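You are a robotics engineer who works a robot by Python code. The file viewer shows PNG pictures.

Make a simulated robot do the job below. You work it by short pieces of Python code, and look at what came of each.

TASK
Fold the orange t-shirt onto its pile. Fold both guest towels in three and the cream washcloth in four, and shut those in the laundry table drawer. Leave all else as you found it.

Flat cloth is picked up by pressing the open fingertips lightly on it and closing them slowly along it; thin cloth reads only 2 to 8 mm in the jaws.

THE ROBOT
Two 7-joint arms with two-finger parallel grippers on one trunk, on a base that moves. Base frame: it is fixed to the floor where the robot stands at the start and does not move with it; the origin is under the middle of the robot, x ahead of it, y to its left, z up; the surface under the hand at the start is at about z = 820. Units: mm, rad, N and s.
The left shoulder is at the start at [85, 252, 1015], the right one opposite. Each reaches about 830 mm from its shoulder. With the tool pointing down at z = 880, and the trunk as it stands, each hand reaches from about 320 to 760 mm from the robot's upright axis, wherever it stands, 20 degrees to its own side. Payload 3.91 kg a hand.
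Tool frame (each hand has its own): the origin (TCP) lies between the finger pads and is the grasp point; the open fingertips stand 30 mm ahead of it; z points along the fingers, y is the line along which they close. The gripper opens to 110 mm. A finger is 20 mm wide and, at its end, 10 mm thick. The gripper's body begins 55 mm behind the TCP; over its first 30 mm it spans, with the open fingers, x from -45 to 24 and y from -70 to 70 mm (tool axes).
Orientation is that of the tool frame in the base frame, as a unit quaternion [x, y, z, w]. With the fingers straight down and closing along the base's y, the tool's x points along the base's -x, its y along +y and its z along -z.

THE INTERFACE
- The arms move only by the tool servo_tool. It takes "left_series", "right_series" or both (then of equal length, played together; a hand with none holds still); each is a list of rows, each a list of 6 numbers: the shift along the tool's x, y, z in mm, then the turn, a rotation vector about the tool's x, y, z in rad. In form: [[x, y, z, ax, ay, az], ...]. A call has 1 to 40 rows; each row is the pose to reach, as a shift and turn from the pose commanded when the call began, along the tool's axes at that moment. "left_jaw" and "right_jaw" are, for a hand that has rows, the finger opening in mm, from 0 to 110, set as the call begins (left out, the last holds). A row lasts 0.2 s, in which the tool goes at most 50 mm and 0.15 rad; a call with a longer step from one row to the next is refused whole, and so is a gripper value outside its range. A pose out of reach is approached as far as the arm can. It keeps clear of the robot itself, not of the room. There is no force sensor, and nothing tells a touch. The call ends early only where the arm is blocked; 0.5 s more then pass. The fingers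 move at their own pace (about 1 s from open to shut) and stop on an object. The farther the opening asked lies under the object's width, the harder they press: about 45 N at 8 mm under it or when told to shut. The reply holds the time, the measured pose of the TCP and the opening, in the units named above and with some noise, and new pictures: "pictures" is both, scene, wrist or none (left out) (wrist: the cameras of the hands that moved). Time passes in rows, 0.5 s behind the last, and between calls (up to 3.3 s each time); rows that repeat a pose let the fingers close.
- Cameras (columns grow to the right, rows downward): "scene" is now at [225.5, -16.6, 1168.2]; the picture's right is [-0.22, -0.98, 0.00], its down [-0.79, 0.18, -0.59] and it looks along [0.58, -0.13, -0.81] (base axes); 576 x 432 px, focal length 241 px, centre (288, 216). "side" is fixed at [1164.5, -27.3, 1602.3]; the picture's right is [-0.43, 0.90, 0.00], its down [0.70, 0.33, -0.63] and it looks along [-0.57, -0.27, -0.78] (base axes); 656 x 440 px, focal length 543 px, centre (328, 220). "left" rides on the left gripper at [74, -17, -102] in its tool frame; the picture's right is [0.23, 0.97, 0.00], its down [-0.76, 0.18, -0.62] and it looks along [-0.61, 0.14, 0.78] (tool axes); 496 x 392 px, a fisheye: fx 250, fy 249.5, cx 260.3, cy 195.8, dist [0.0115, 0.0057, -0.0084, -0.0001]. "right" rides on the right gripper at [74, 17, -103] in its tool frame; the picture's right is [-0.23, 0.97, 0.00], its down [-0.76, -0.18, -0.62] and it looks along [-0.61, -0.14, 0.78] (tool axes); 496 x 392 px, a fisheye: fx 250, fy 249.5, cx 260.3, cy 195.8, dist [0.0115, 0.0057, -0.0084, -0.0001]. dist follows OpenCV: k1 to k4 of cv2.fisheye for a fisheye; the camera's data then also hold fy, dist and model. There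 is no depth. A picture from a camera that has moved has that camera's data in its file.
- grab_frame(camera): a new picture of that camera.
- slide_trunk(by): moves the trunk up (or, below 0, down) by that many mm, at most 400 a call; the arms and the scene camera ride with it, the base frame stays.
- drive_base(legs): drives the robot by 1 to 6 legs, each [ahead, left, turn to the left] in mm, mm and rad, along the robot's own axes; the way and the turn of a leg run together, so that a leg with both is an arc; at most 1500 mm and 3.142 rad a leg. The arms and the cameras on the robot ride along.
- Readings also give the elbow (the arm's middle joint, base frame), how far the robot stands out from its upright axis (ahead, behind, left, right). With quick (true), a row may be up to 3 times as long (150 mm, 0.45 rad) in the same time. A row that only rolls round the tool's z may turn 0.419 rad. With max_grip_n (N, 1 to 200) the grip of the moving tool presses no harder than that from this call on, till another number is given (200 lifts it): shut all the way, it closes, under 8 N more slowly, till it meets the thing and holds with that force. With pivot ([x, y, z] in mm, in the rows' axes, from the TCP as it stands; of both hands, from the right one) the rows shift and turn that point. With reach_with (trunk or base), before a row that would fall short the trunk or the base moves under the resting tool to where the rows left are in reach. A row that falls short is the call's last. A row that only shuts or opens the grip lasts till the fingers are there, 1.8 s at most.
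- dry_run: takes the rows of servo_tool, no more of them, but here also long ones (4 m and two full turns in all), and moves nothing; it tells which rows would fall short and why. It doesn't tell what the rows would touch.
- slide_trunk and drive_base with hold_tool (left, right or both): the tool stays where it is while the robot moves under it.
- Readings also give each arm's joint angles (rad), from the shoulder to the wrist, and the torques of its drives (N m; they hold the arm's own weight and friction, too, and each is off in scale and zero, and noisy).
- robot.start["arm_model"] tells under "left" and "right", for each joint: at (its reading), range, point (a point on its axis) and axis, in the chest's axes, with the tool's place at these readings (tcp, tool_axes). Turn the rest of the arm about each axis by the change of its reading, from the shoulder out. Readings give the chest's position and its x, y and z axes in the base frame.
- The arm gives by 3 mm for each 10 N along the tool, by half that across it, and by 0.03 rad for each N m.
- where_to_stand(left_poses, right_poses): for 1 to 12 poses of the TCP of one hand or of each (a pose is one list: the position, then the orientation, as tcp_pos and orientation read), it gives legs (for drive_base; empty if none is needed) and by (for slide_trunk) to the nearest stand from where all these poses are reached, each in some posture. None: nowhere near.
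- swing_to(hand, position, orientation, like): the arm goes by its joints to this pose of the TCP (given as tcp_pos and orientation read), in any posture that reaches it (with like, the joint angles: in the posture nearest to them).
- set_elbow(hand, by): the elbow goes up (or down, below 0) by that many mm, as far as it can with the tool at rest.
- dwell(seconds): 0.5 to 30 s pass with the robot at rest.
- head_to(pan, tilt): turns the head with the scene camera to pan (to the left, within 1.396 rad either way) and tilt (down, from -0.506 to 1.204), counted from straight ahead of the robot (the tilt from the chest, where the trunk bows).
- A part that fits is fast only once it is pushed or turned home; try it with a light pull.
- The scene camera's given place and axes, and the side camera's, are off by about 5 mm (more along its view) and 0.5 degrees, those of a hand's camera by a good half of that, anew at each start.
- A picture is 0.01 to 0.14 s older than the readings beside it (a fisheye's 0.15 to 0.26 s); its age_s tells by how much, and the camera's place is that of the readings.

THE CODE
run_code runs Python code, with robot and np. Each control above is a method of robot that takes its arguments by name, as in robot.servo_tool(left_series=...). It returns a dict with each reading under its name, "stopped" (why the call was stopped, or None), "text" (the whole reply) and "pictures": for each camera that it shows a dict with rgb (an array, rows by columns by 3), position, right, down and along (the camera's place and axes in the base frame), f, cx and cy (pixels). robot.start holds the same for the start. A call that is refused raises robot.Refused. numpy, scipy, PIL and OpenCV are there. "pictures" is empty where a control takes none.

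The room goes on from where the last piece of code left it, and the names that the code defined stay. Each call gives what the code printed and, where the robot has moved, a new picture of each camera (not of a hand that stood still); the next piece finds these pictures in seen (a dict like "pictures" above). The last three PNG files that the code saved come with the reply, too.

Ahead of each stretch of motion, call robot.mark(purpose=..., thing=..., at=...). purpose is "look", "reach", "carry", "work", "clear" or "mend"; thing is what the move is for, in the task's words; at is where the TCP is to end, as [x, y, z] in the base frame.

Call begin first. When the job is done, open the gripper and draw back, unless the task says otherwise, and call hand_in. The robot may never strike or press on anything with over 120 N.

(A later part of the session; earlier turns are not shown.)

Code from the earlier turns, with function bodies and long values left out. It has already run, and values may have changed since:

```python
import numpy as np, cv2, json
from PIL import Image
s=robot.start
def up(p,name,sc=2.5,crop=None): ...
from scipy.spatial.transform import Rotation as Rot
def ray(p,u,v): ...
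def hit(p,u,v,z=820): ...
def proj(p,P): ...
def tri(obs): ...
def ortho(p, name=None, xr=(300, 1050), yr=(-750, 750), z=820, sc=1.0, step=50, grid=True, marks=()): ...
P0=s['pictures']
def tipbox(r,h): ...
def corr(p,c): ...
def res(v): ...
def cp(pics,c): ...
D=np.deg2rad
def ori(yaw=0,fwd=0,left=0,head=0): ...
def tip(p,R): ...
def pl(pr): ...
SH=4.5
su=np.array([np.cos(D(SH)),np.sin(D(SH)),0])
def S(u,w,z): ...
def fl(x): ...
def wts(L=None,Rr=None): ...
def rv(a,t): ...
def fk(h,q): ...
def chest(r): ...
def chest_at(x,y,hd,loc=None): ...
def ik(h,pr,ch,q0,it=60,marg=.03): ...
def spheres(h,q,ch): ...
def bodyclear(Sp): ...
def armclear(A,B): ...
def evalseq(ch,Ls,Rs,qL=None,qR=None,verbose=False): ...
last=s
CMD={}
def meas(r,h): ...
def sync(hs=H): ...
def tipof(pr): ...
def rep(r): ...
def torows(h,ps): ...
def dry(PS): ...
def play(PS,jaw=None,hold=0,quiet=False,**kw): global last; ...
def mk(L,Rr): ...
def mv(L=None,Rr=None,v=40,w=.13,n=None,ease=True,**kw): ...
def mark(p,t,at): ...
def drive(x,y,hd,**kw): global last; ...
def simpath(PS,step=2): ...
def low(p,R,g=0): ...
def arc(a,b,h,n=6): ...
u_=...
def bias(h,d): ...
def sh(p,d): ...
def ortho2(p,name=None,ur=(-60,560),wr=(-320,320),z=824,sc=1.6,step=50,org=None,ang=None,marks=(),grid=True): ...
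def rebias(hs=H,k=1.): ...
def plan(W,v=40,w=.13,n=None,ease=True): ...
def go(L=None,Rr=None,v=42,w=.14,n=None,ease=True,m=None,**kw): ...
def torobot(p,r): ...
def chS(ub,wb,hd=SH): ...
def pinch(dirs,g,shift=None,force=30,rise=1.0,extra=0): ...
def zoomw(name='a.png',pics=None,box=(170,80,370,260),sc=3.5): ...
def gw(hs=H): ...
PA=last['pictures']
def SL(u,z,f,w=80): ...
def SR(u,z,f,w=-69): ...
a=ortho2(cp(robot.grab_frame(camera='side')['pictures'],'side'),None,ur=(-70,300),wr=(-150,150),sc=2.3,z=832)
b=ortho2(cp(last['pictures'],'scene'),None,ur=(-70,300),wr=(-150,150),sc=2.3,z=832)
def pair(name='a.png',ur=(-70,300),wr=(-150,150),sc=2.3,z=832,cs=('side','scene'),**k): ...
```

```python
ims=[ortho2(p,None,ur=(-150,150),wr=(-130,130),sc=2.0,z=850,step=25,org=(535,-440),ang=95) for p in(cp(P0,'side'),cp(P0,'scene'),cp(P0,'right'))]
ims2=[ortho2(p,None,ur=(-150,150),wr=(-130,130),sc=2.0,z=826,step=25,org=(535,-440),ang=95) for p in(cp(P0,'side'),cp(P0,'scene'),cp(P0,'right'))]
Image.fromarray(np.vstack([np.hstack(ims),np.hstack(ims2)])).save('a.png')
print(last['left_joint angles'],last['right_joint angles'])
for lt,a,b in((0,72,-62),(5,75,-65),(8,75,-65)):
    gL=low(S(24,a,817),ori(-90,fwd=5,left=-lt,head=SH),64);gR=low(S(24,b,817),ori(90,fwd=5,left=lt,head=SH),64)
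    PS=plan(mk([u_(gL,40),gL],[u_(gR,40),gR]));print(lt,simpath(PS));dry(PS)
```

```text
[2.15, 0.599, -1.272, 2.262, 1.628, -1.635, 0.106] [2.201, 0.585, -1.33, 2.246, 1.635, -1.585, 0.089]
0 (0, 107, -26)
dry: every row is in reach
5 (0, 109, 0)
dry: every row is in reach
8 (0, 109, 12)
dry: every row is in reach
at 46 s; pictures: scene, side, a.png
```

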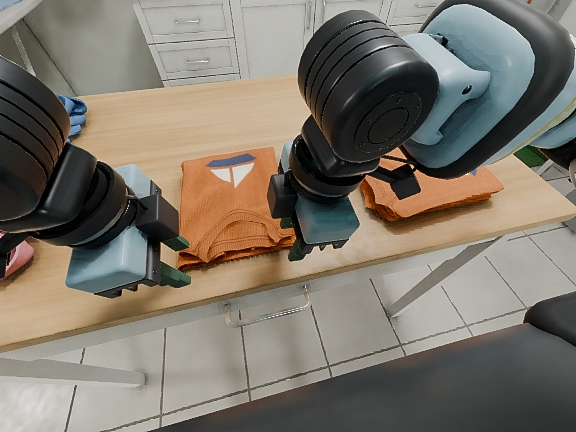

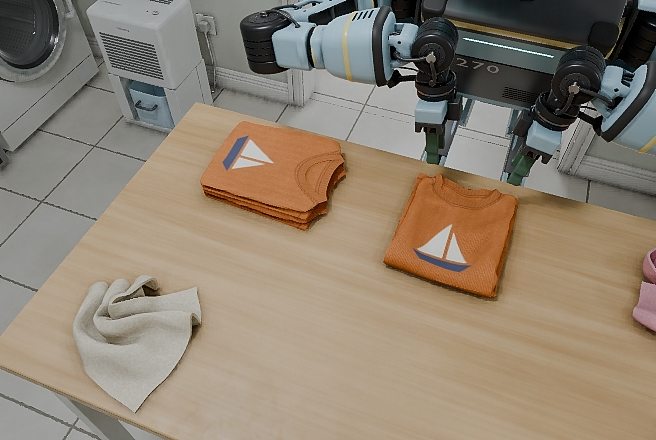

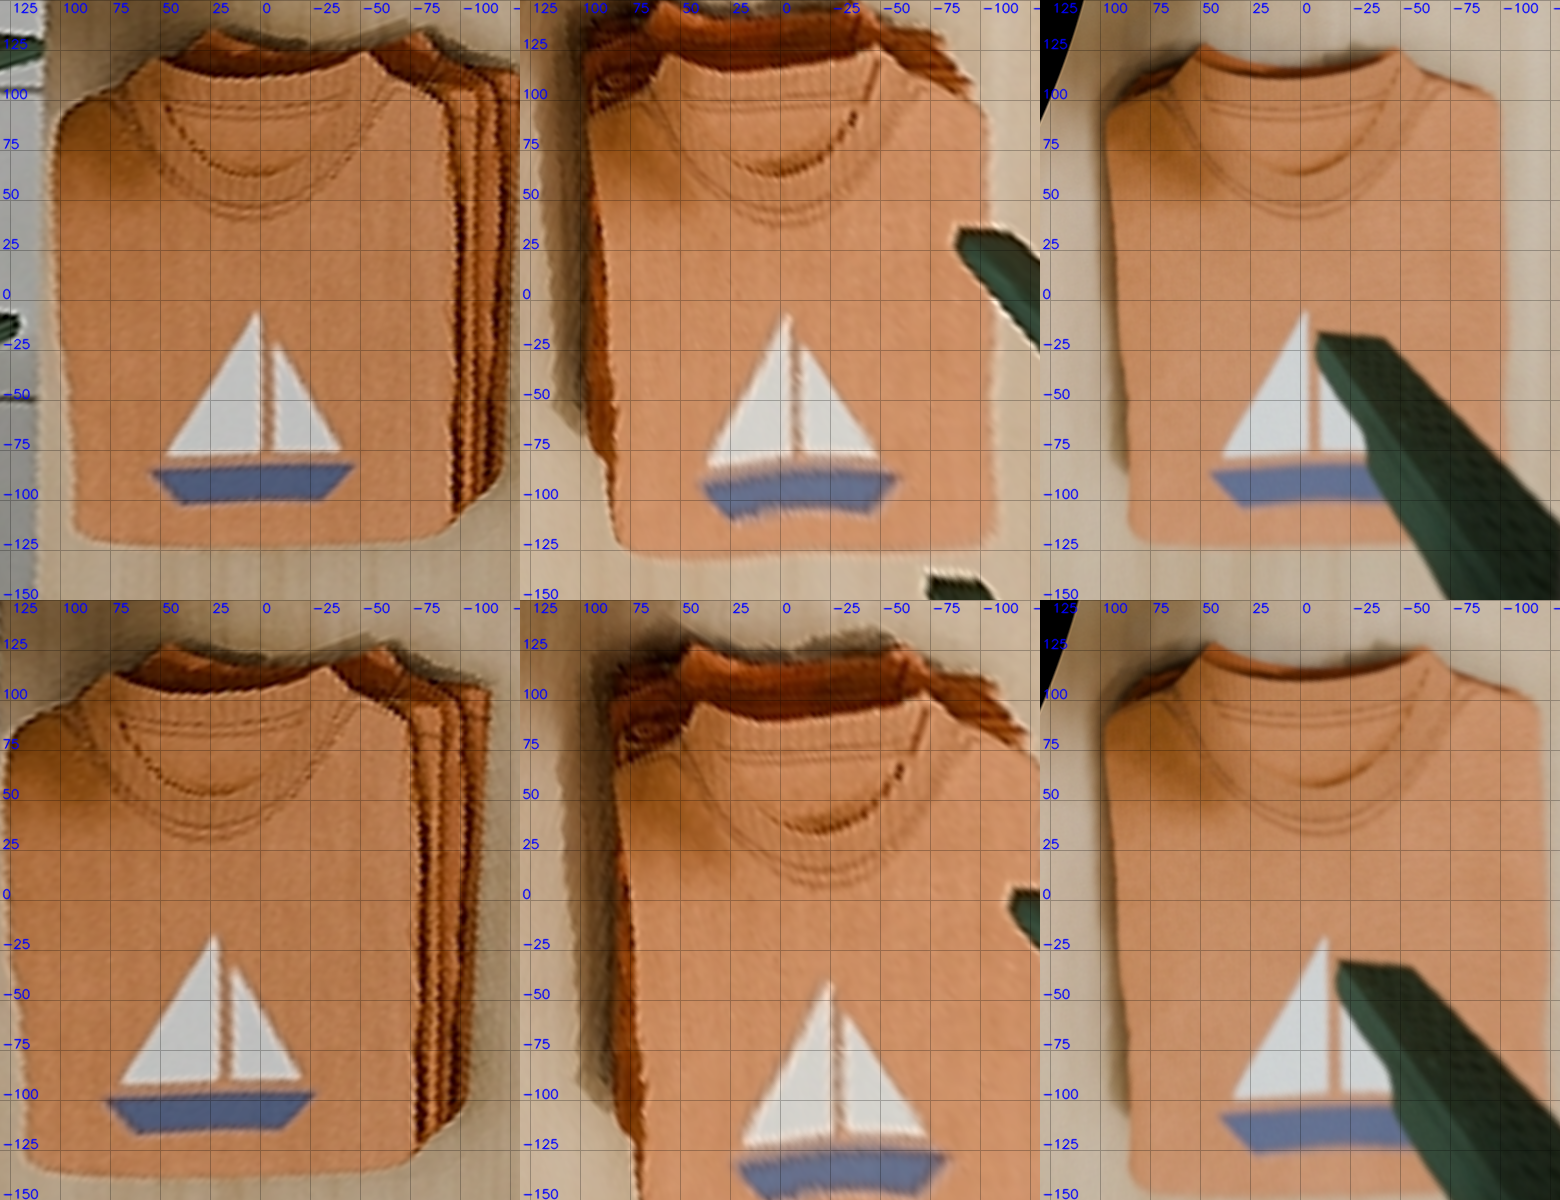

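```python
PH=-84.5;pu=np.array([np.cos(D(PH)),np.sin(D(PH)),0]);pw=np.array([-pu[1],pu[0],0]);po=np.array([535,-440,0.])
def PP(u,w,z): return po+u*pu+w*pw+np.array([0,0,z])
def PL(u,z,f): return tip(PP(u,70,z),ori(-90,fwd=f,left=-5,head=PH))
def PR(u,z,f): return tip(PP(u,-70,z),ori(90,fwd=f,left=5,head=PH))
seq=[(95,1060,35),(40,990,28),(-15,925,18),(-62,865,5)]
LOC=(np.array([69.7,0,1026.6]),chest(s)[1])
res_=[]
for bx in(40,100,150):
  for by in(-100,-160,-220,-280):
    for hd in(-15,-25,-35,-45):
        r=evalseq(chest_at(bx,by,hd,LOC),[PL(*a) for a in seq],[PR(*a) for a in seq],last['left_joint angles'],last['right_joint angles'])
        if r[0]<3: res_.append((bx,by,hd,r))
for a in res_: print(a)
```

```text
(40, -100, -35, (0, 163, -2))
(40, -100, -45, (0, 144, -2))
(40, -160, -25, (0, 134, -1))
(40, -160, -35, (0, 135, -2))
(40, -160, -45, (0, 111, -1))
(40, -220, -15, (0, 105, -1))
(40, -220, -25, (0, 109, -2))
(40, -220, -35, (0, 102, -2))
(40, -220, -45, (0, 79, -1))
(40, -280, -15, (0, 91, -1))
(40, -280, -25, (0, 85, -1))
(40, -280, -35, (0, 70, -1))
(100, -100, -25, (0, 106, -2))
(100, -100, -35, (0, 121, -2))
(100, -100, -45, (0, 124, -2))
(100, -160, -25, (0, 82, -2))
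(100, -160, -35, (0, 88, -2))
(100, -160, -45, (0, 86, -1))
(100, -220, -25, (0, 58, -1))
(100, -220, -35, (0, 57, -2))
(100, -220, -45, (0, 47, -2))
(100, -280, -25, (0, 34, -1))
(100, -280, -35, (0, 25, -2))
(100, -280, -45, (0, 9, -2))
(150, -100, -25, (0, 63, -2))
(150, -100, -35, (0, 82, -2))
(150, -100, -45, (0, 91, -2))
(150, -160, -25, (2, 39, -2))
(150, -160, -35, (0, 51, -1))
(150, -160, -45, (0, 53, -2))
(150, -220, -35, (0, 19, -2))
(150, -220, -45, (0, 16, -2))
(150, -280, -35, (0, -12, -2))
(150, -280, -45, (0, -19, -2))
at 46 s; pictures: none, as the robot has not moved
```

```python
rebias(k=.8)
RL=ori(-90,fwd=5,left=-4,head=SH);RR=ori(90,fwd=5,left=4,head=SH)
gL=low(S(24,75,817),RL,64);gR=low(S(24,-63,817),RR,64)
go([u_(gL,42),u_(gL,15),gL],[u_(gR,42),u_(gR,15),gR],v=[25,16,10],m=('reach','orange t-shirt'),jaw=64,hold=1)
zoomw('a.png',gw(),box=(120,60,420,260),sc=2.4)
```

```text
t=48.0 stop=None | left tip [432.5 -19.4 823.6] d [1.  0.1 2.4] a 0.4 w 64.1 | right tip [ 440.5 -158.3  824.4] d [-1.8 -1.5  3.2] a 0.7 w 64.0
at 48 s; pictures: scene, right, left, side, a.png
```

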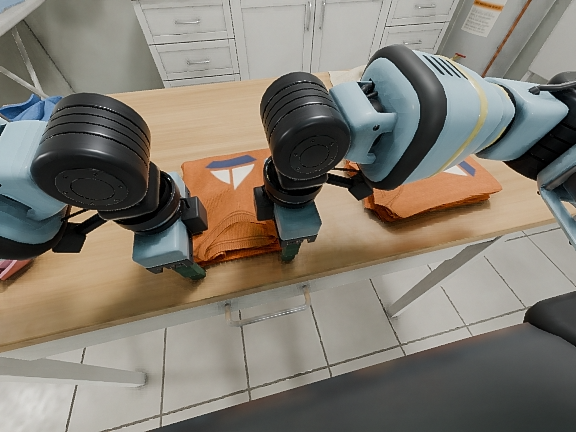

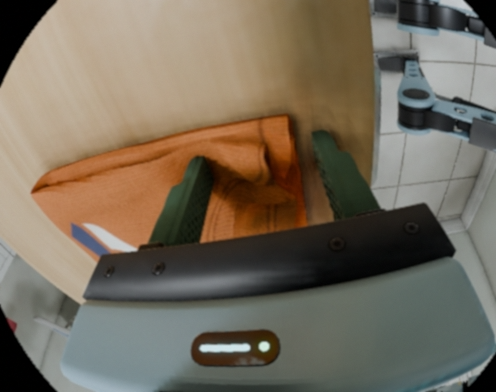

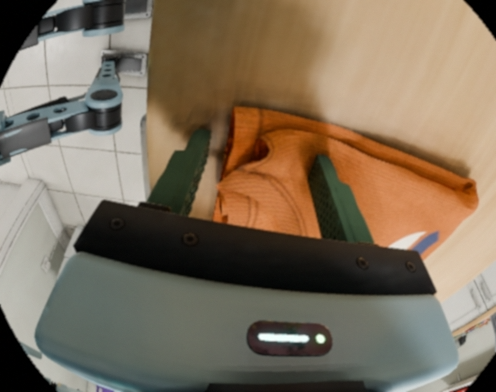

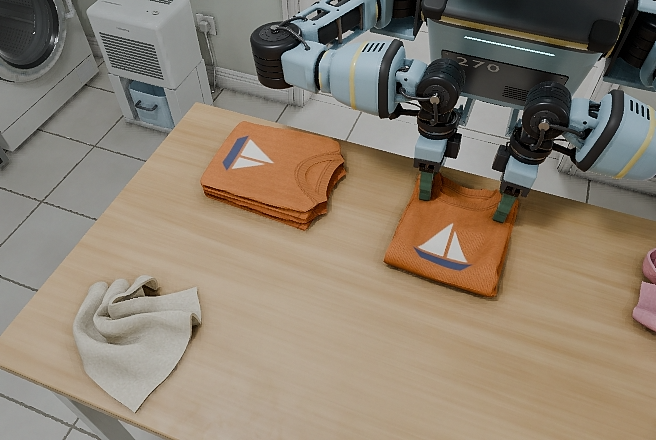

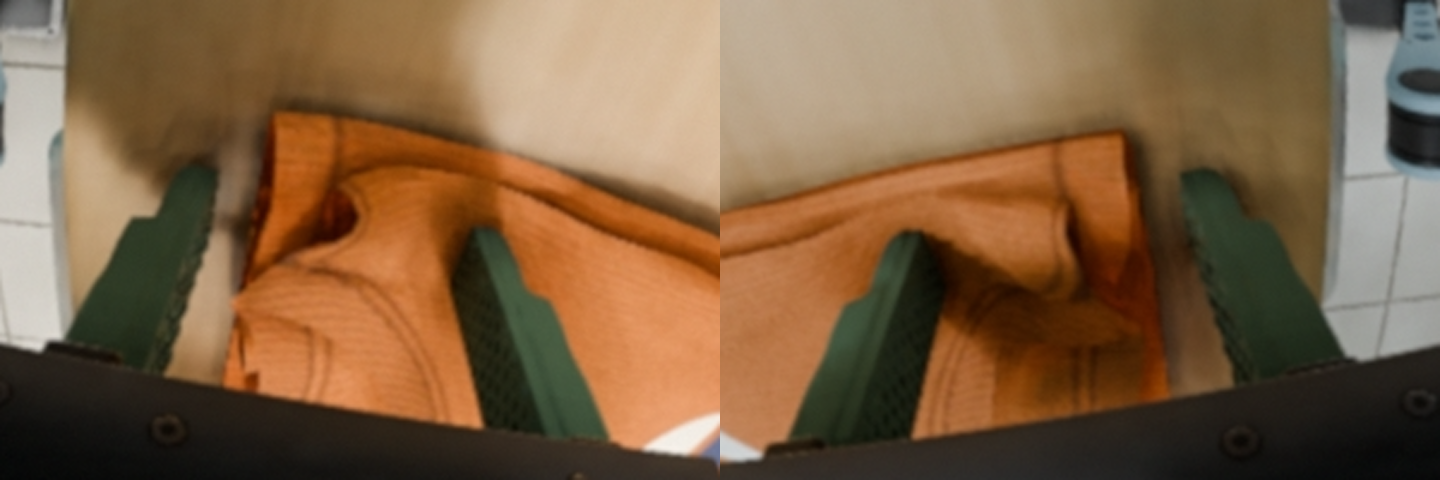

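```python
d=su+np.array([0,0,-.09])
pinch({'left':d,'right':d},60,shift=22,force=40,rise=0)
zoomw('a.png',gw())
```

```text
t=52.8 stop=None | left tip [453.2 -17.8 826.3] d [-0.2  0.1  7.1] a 0.4 w 21.3 | right tip [ 461.9 -154.5  826.2] d [-2.4  0.7  7. ] a 0.7 w 18.4 
t=53.7 stop=None | left tip [456.3 -18.9 827.4] d [ 1.7 -0.8  8.2] a 1.0 w 12.2 | right tip [ 464.3 -155.5  825.5] d [-0.9 -0.4  6.4] a 0.5 w 8.7
at 54 s; pictures: scene, right, left, side, a.png
```

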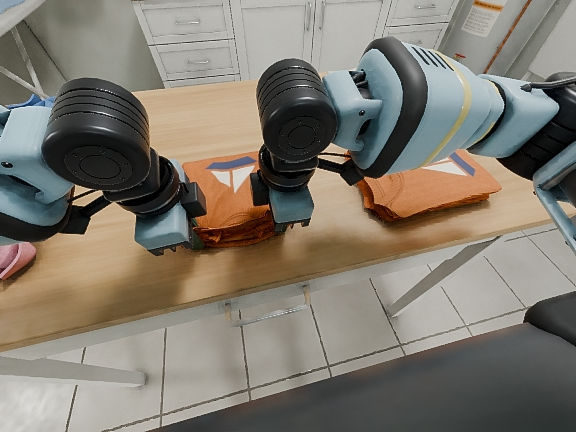

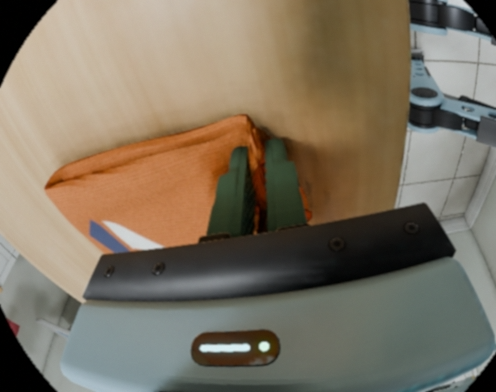

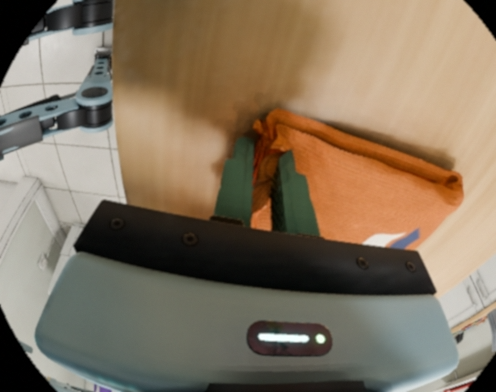

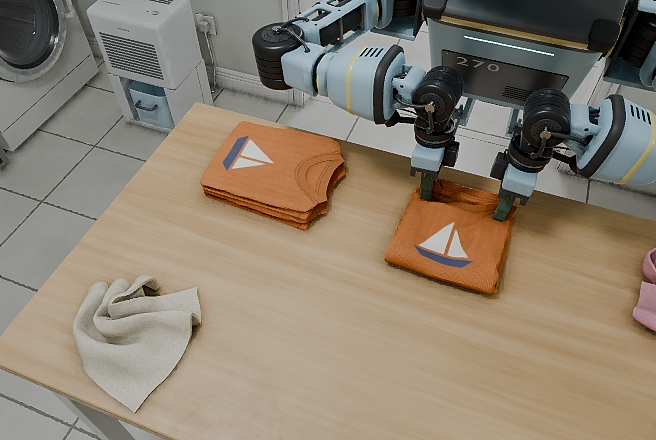

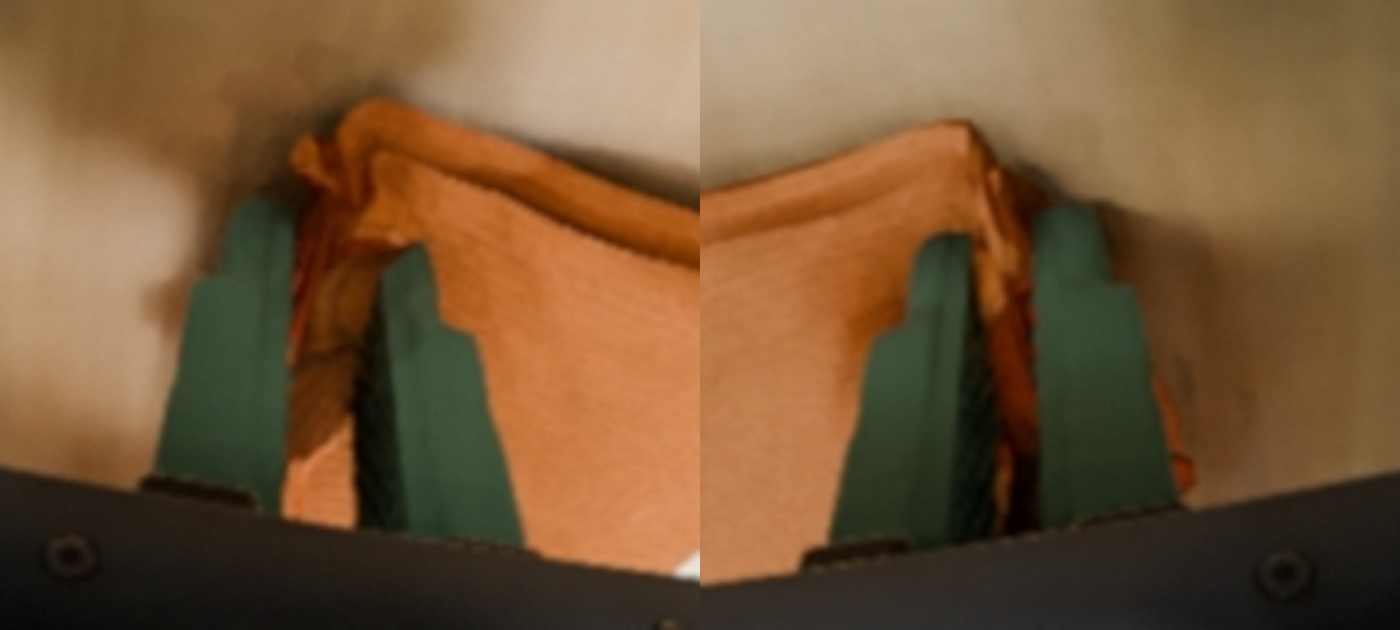

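```python
def SL(u,z,f): return tip(S(u,75,z),ori(-90,fwd=f,left=-5,head=SH))
def SR(u,z,f): return tip(S(u,-63,z),ori(90,fwd=f,left=5,head=SH))
go([SL(54,865,7),SL(85,935,14)],[SR(54,865,7),SR(85,935,14)],v=28,m=('carry','orange t-shirt'))
```

```text
t=55.9 stop=None | left tip [494.  -14.9 936.1] d [ 2.  -0.1  1.1] a 0.5 w 10.3 | right tip [ 503.3 -152.6  936.8] d [ 0.4 -0.1  1.8] a 0.3 w 8.2
at 56 s; pictures: scene, right, left, side
```

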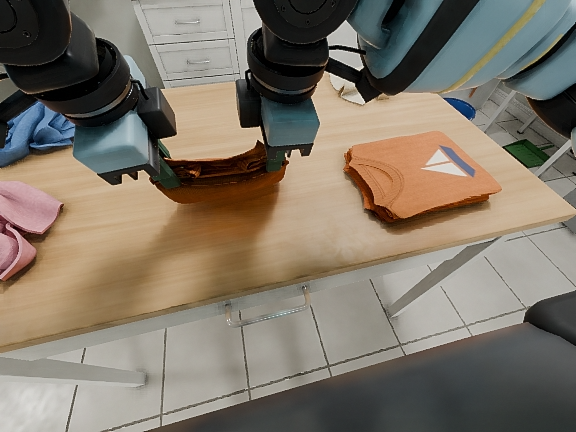

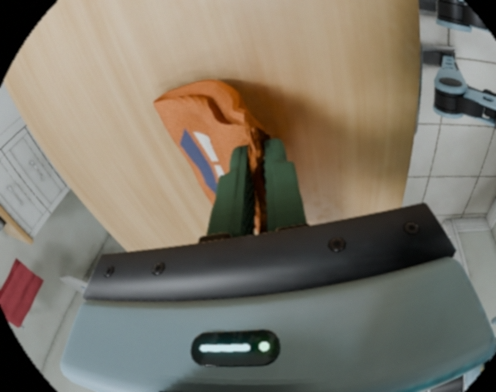

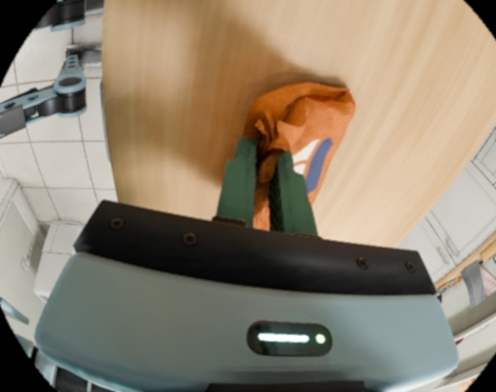

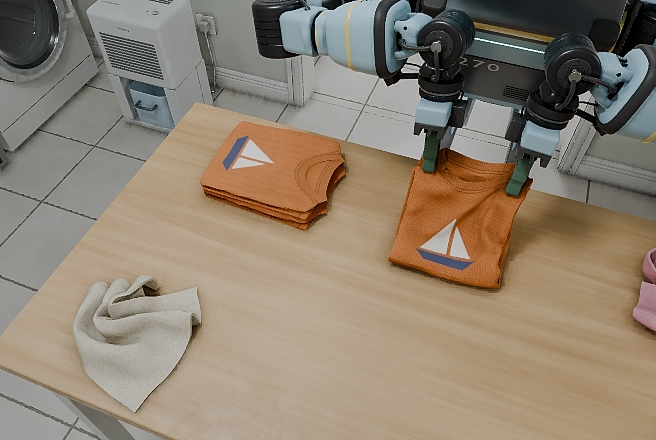

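```python
def two(c,hd,z,f,half=69,lt=5):
    w_=np.array([-np.sin(D(hd)),np.cos(D(hd)),0]);c=np.array([c[0],c[1],z])
    return tip(c+w_*half,ori(-90,fwd=f,left=-lt,head=hd)),tip(c-w_*half,ori(90,fwd=f,left=lt,head=hd))
def gotwo(ws,**k): return go([a[0] for a in ws],[a[1] for a in ws],**k)
gotwo([two(S(135,4,0),2,1010,26),two(S(165,-5,0),-12,1075,38)],v=36,m=('carry','orange t-shirt'))
mark('carry','orange t-shirt',PP(-62,0,895))
drive(50,-150,-33)
```

```text
t=58.3 stop=None | left tip [ 594.5  -20.2 1076.1] d [2.1 0.4 1.2] a 0.3 w 9.7 | right tip [ 564.6 -157.3 1077.9] d [ 0.9 -1.6  3. ] a 0.2 w 7.9 
None [45.1, -146.1, -0.586] [105.0, -185.4, 1028.3]
t=61.0 stop=None | left tip [ 577.8 -426.  1075.1] d [0. 0. 0.] a 0.0 w 9.5 | right tip [ 468.8 -517.1 1078.2] d [0. 0. 0.] a 0.0 w 7.7
at 61 s; pictures: scene, right, left, side
```

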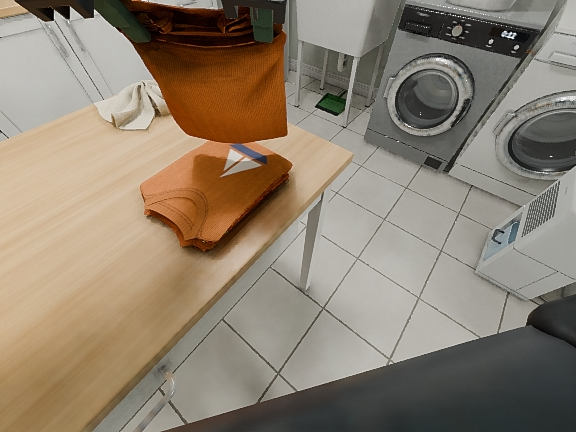

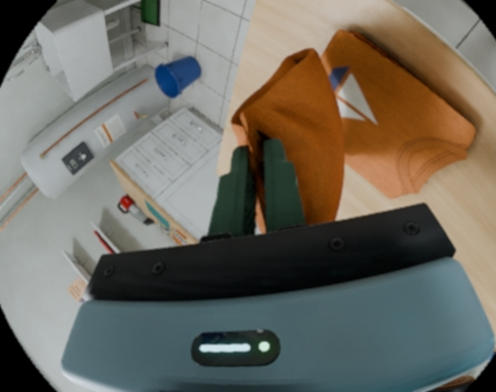

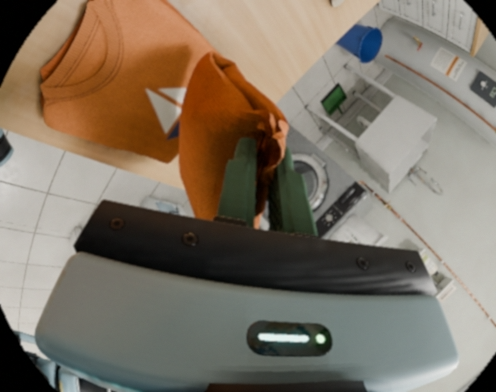

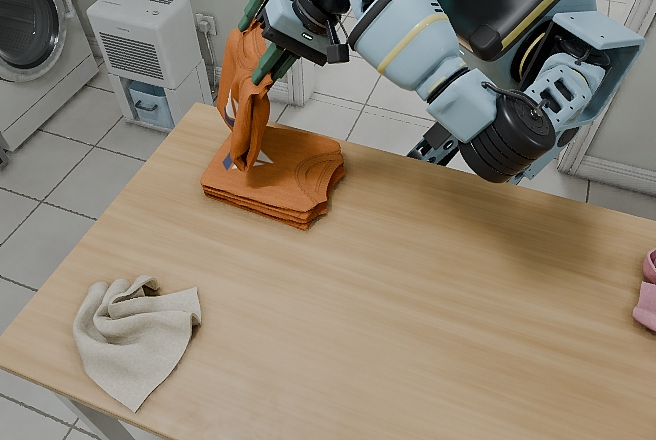

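```python
A=tri([(cp(seen,'scene'),188,135),(cp(seen,'side'),246,172),(cp(seen,'left'),212,52)]);B=tri([(cp(seen,'scene'),287,136),(cp(seen,'right'),314,49)])
print(A,B)
c=(tipof(CMD['left'])+tipof(CMD['right']))/2;hd=np.rad2deg(np.arctan2(*(tipof(CMD['left'])-tipof(CMD['right']))[[1,0]]))-90
Z=Rot.from_rotvec([0,0,-D(hd)]);print(hd,Z.apply(A[0]-c),Z.apply(B[0]-c))
```

```text
(array([ 621.3, -450. ,  902.4]), [4.1, 2.6, 5.4]) (array([ 479.9, -565.1,  906.1]), [1.3, 1.3])
-50.12474260399701 [  46.30462657   89.000769   -174.2567889 ] [  43.98308573  -93.30825559 -170.5567889 ]
at 61 s; pictures: none, as the robot has not moved
```

```python
T=lambda u,z,f,w=0:two(PP(u,w,0),PH,z,f)
gotwo([two(PP(60,-3,0),-70,1066,38),T(80,1042,38),T(74,1026,36),T(34,988,30),T(-8,945,22)],v=[36,25,15,24,24],m=('carry','orange t-shirt'))
pair(ur=(-170,170),wr=(-150,150),z=860,step=25,org=(535,-440),ang=95.5)
```

```text
t=65.9 stop=None | left tip [ 604.1 -427.   947.1] d [ 1.1 -1.3  2. ] a 0.5 w 8.8 | right tip [ 467.4 -437.9  946.1] d [1.9 0.8 1.1] a 0.2 w 7.1
at 66 s; pictures: scene, right, left, side, a.png
```

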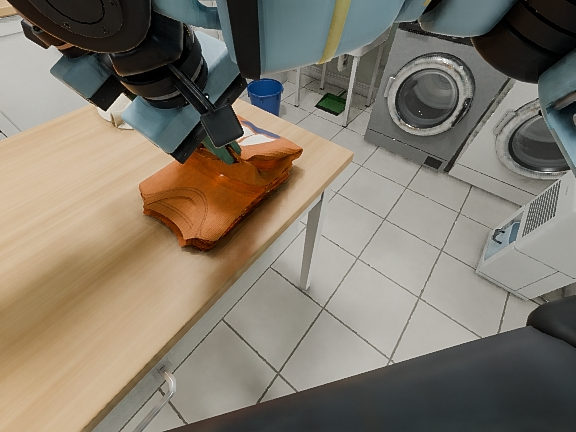

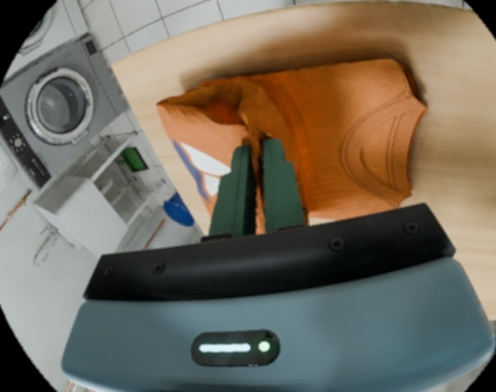

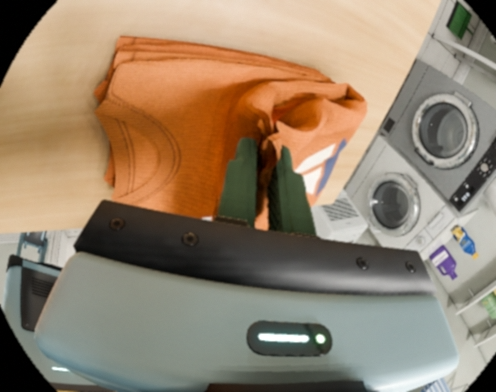

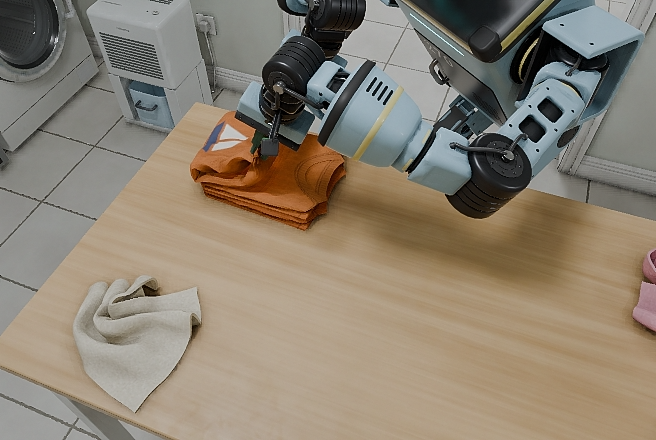

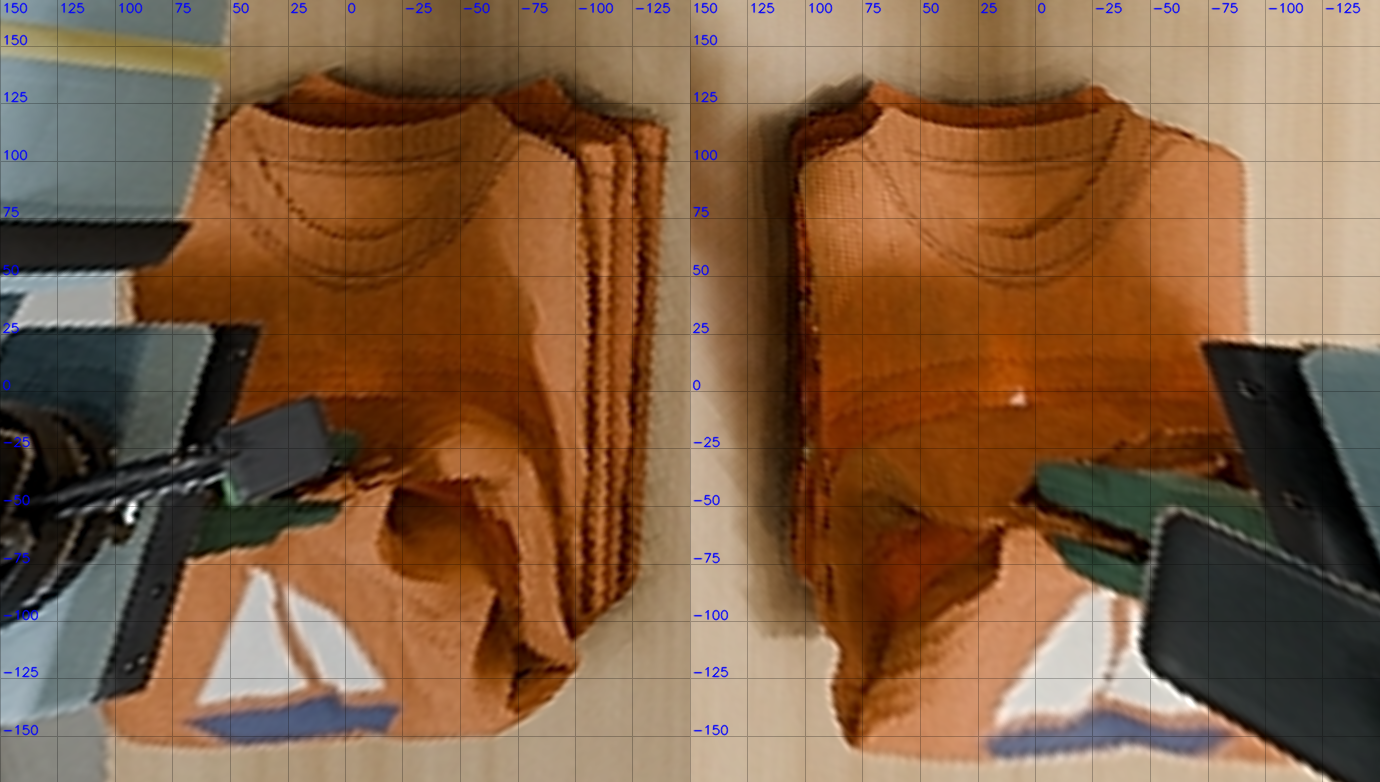

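```python
gotwo([T(-42,910,16),T(-62,880,10),T(-66,864,6)],v=20,m=('carry','orange t-shirt'))
pair(ur=(-170,170),wr=(-150,150),z=868,step=25,org=(535,-440),ang=95.5)
```

```text
t=67.7 stop=None | left tip [ 596.  -368.6  870.9] d [-1.5 -0.6  6.9] a 0.7 w 8.8 | right tip [ 460.8 -382.3  871.1] d [ 0.6 -1.2  7.1] a 0.7 w 6.7
at 68 s; pictures: scene, right, left, side, a.png
```

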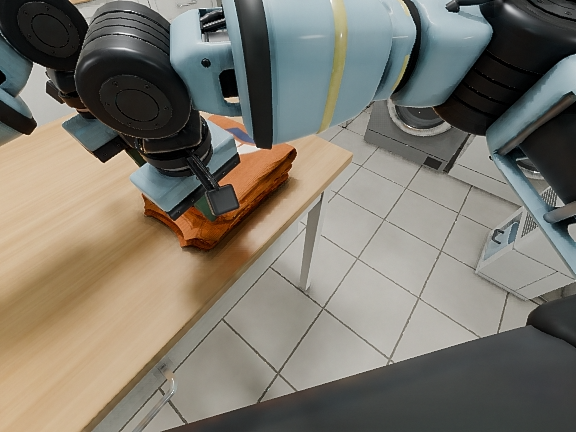

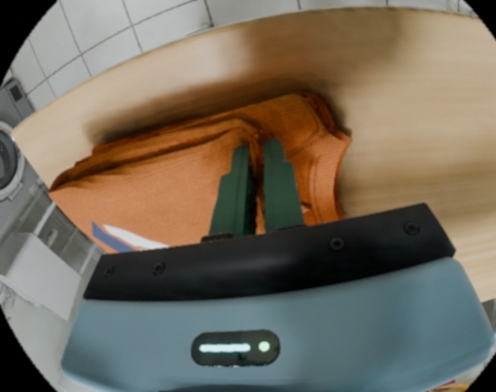

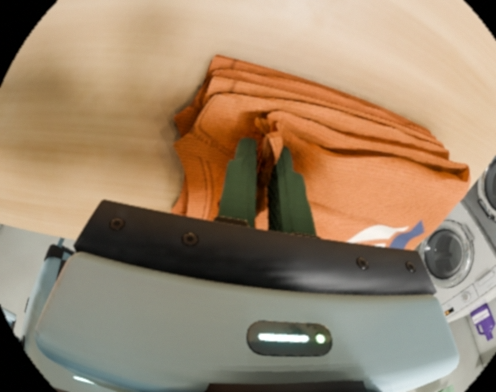

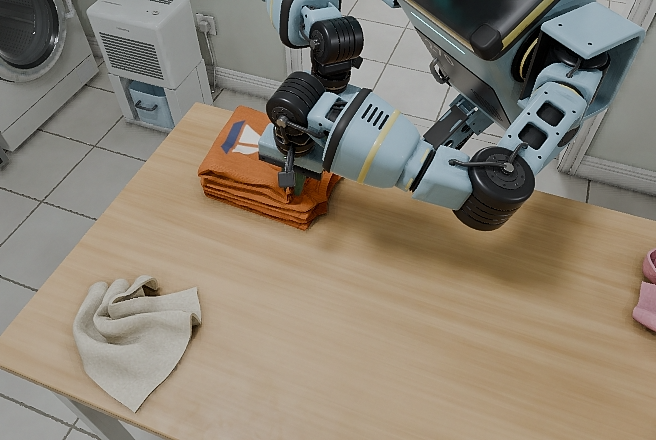

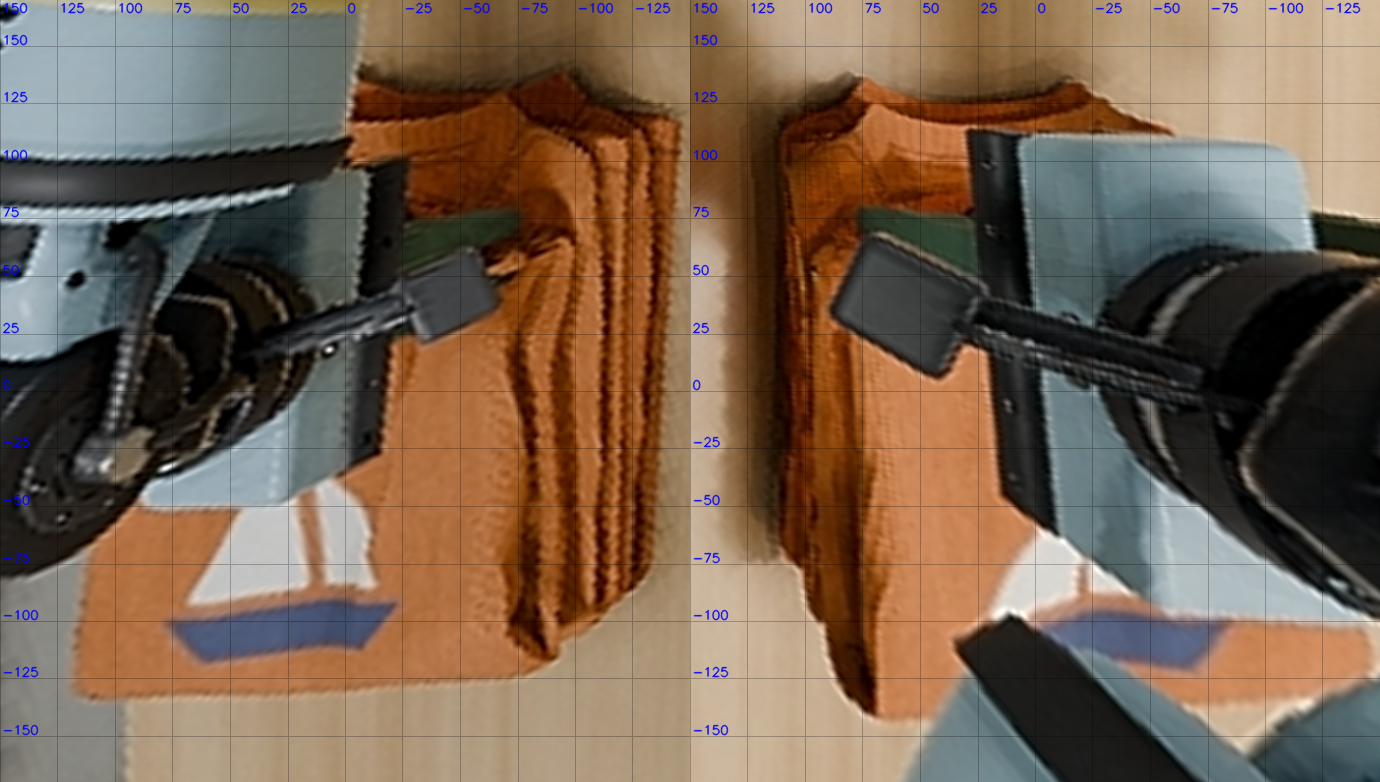

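```python
gotwo([T(-80,874,6),T(-98,878,4),T(-125,880,2),T(-148,886,0),T(-160,925,0)],v=[12,14,16,18,30],m=('clear','orange t-shirt'),jaw=56)
pair(ur=(-170,170),wr=(-150,150),z=875,step=25,org=(535,-440),ang=95.5)
zoomw('b.png',gw(),box=(0,0,496,260),sc=1.5)
```

```text
t=70.2 stop=None | left tip [ 587.9 -275.   922.3] d [-0.4 -0.9 -2.7] a 0.1 w 55.7 | right tip [ 451.9 -286.7  925.1] d [0.9 0.7 0.1] a 0.1 w 55.6
at 70 s; pictures: scene, right, left, side, a.png, b.png
```

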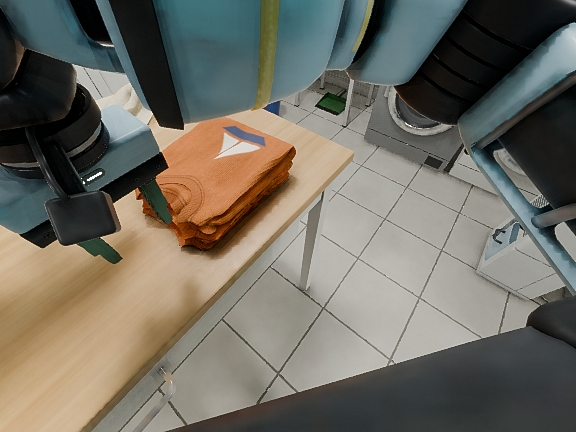

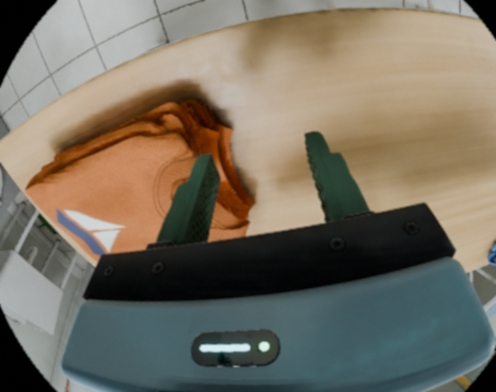

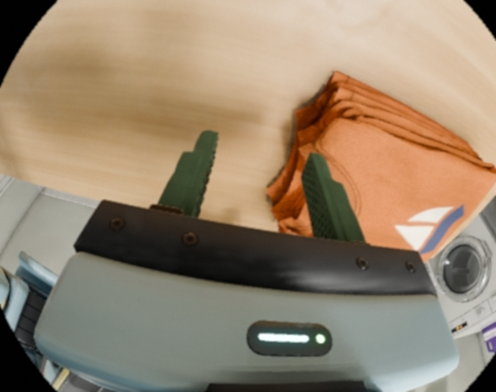

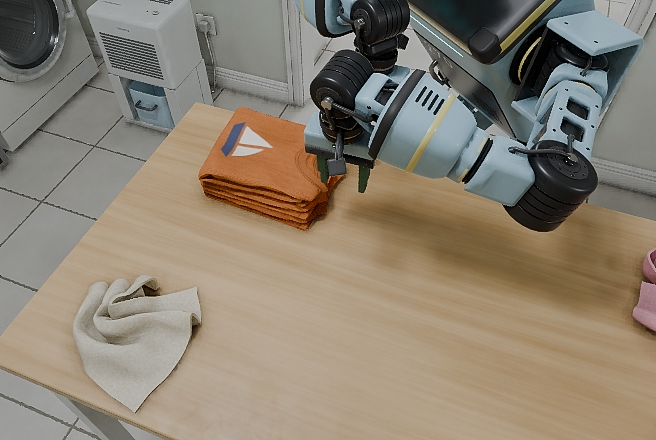

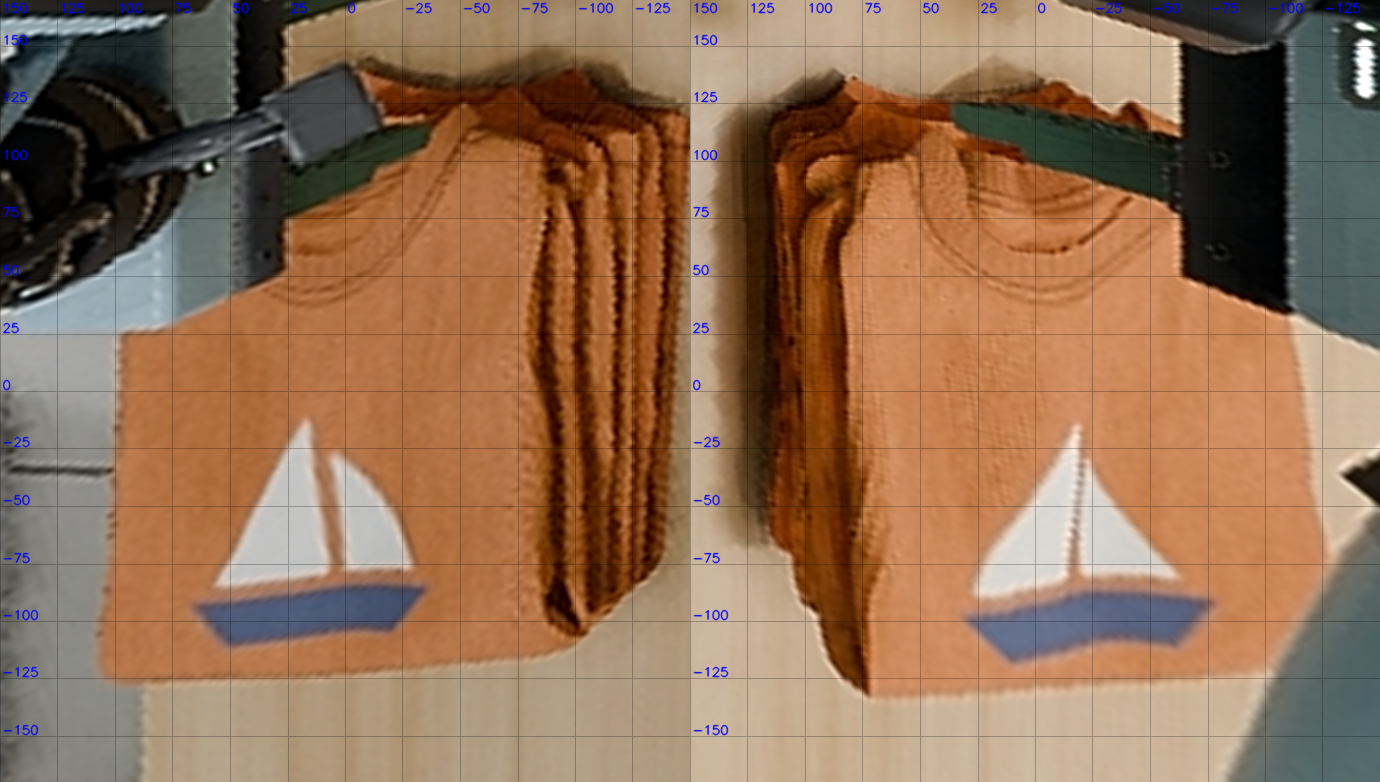

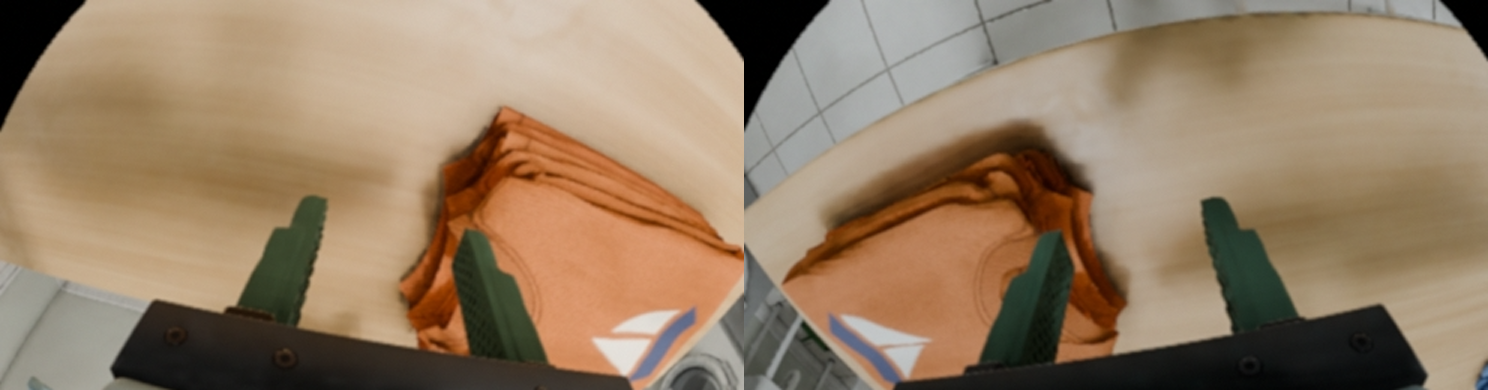

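```python
def RB(x,y,z,r=None):
    bx,by,bh=(r or last)['robot x, y, heading'];return np.array([bx,by,0])+Rot.from_rotvec([0,0,bh]).apply([x,y,z])
def HD(): return np.rad2deg(last['robot x, y, heading'][2])
rebias(k=.8)
go([tip(RB(480,270,965),ori(-75,head=HD(),fwd=5)),tip(RB(450,310,975),ori(-25,fwd=8,head=HD()))],[tip(RB(430,-90,965),ori(30,head=HD(),fwd=5)),tip(RB(450,-290,975),ori(15,fwd=8,head=HD()))],v=46,m=('clear','orange t-shirt'),pictures='scene')
PSH=dict(last['pictures']);PSH.update(robot.grab_frame(camera='side')['pictures'])
up(PSH['scene'],'a.png',6,crop=(120,100,320,270));up(PSH['side'],'b.png',7,crop=(185,95,365,245))
```

```text
t=73.9 stop=None | left tip [ 592.6 -137.1  975.8] d [ 1.2 -0.3  0.8] a 0.2 w 55.7 | right tip [ 258.5 -637.2  975.9] d [-1.2 -0.6  0.9] a 0.2 w 55.6
at 74 s; pictures: scene, right, left, side, a.png, b.png
```

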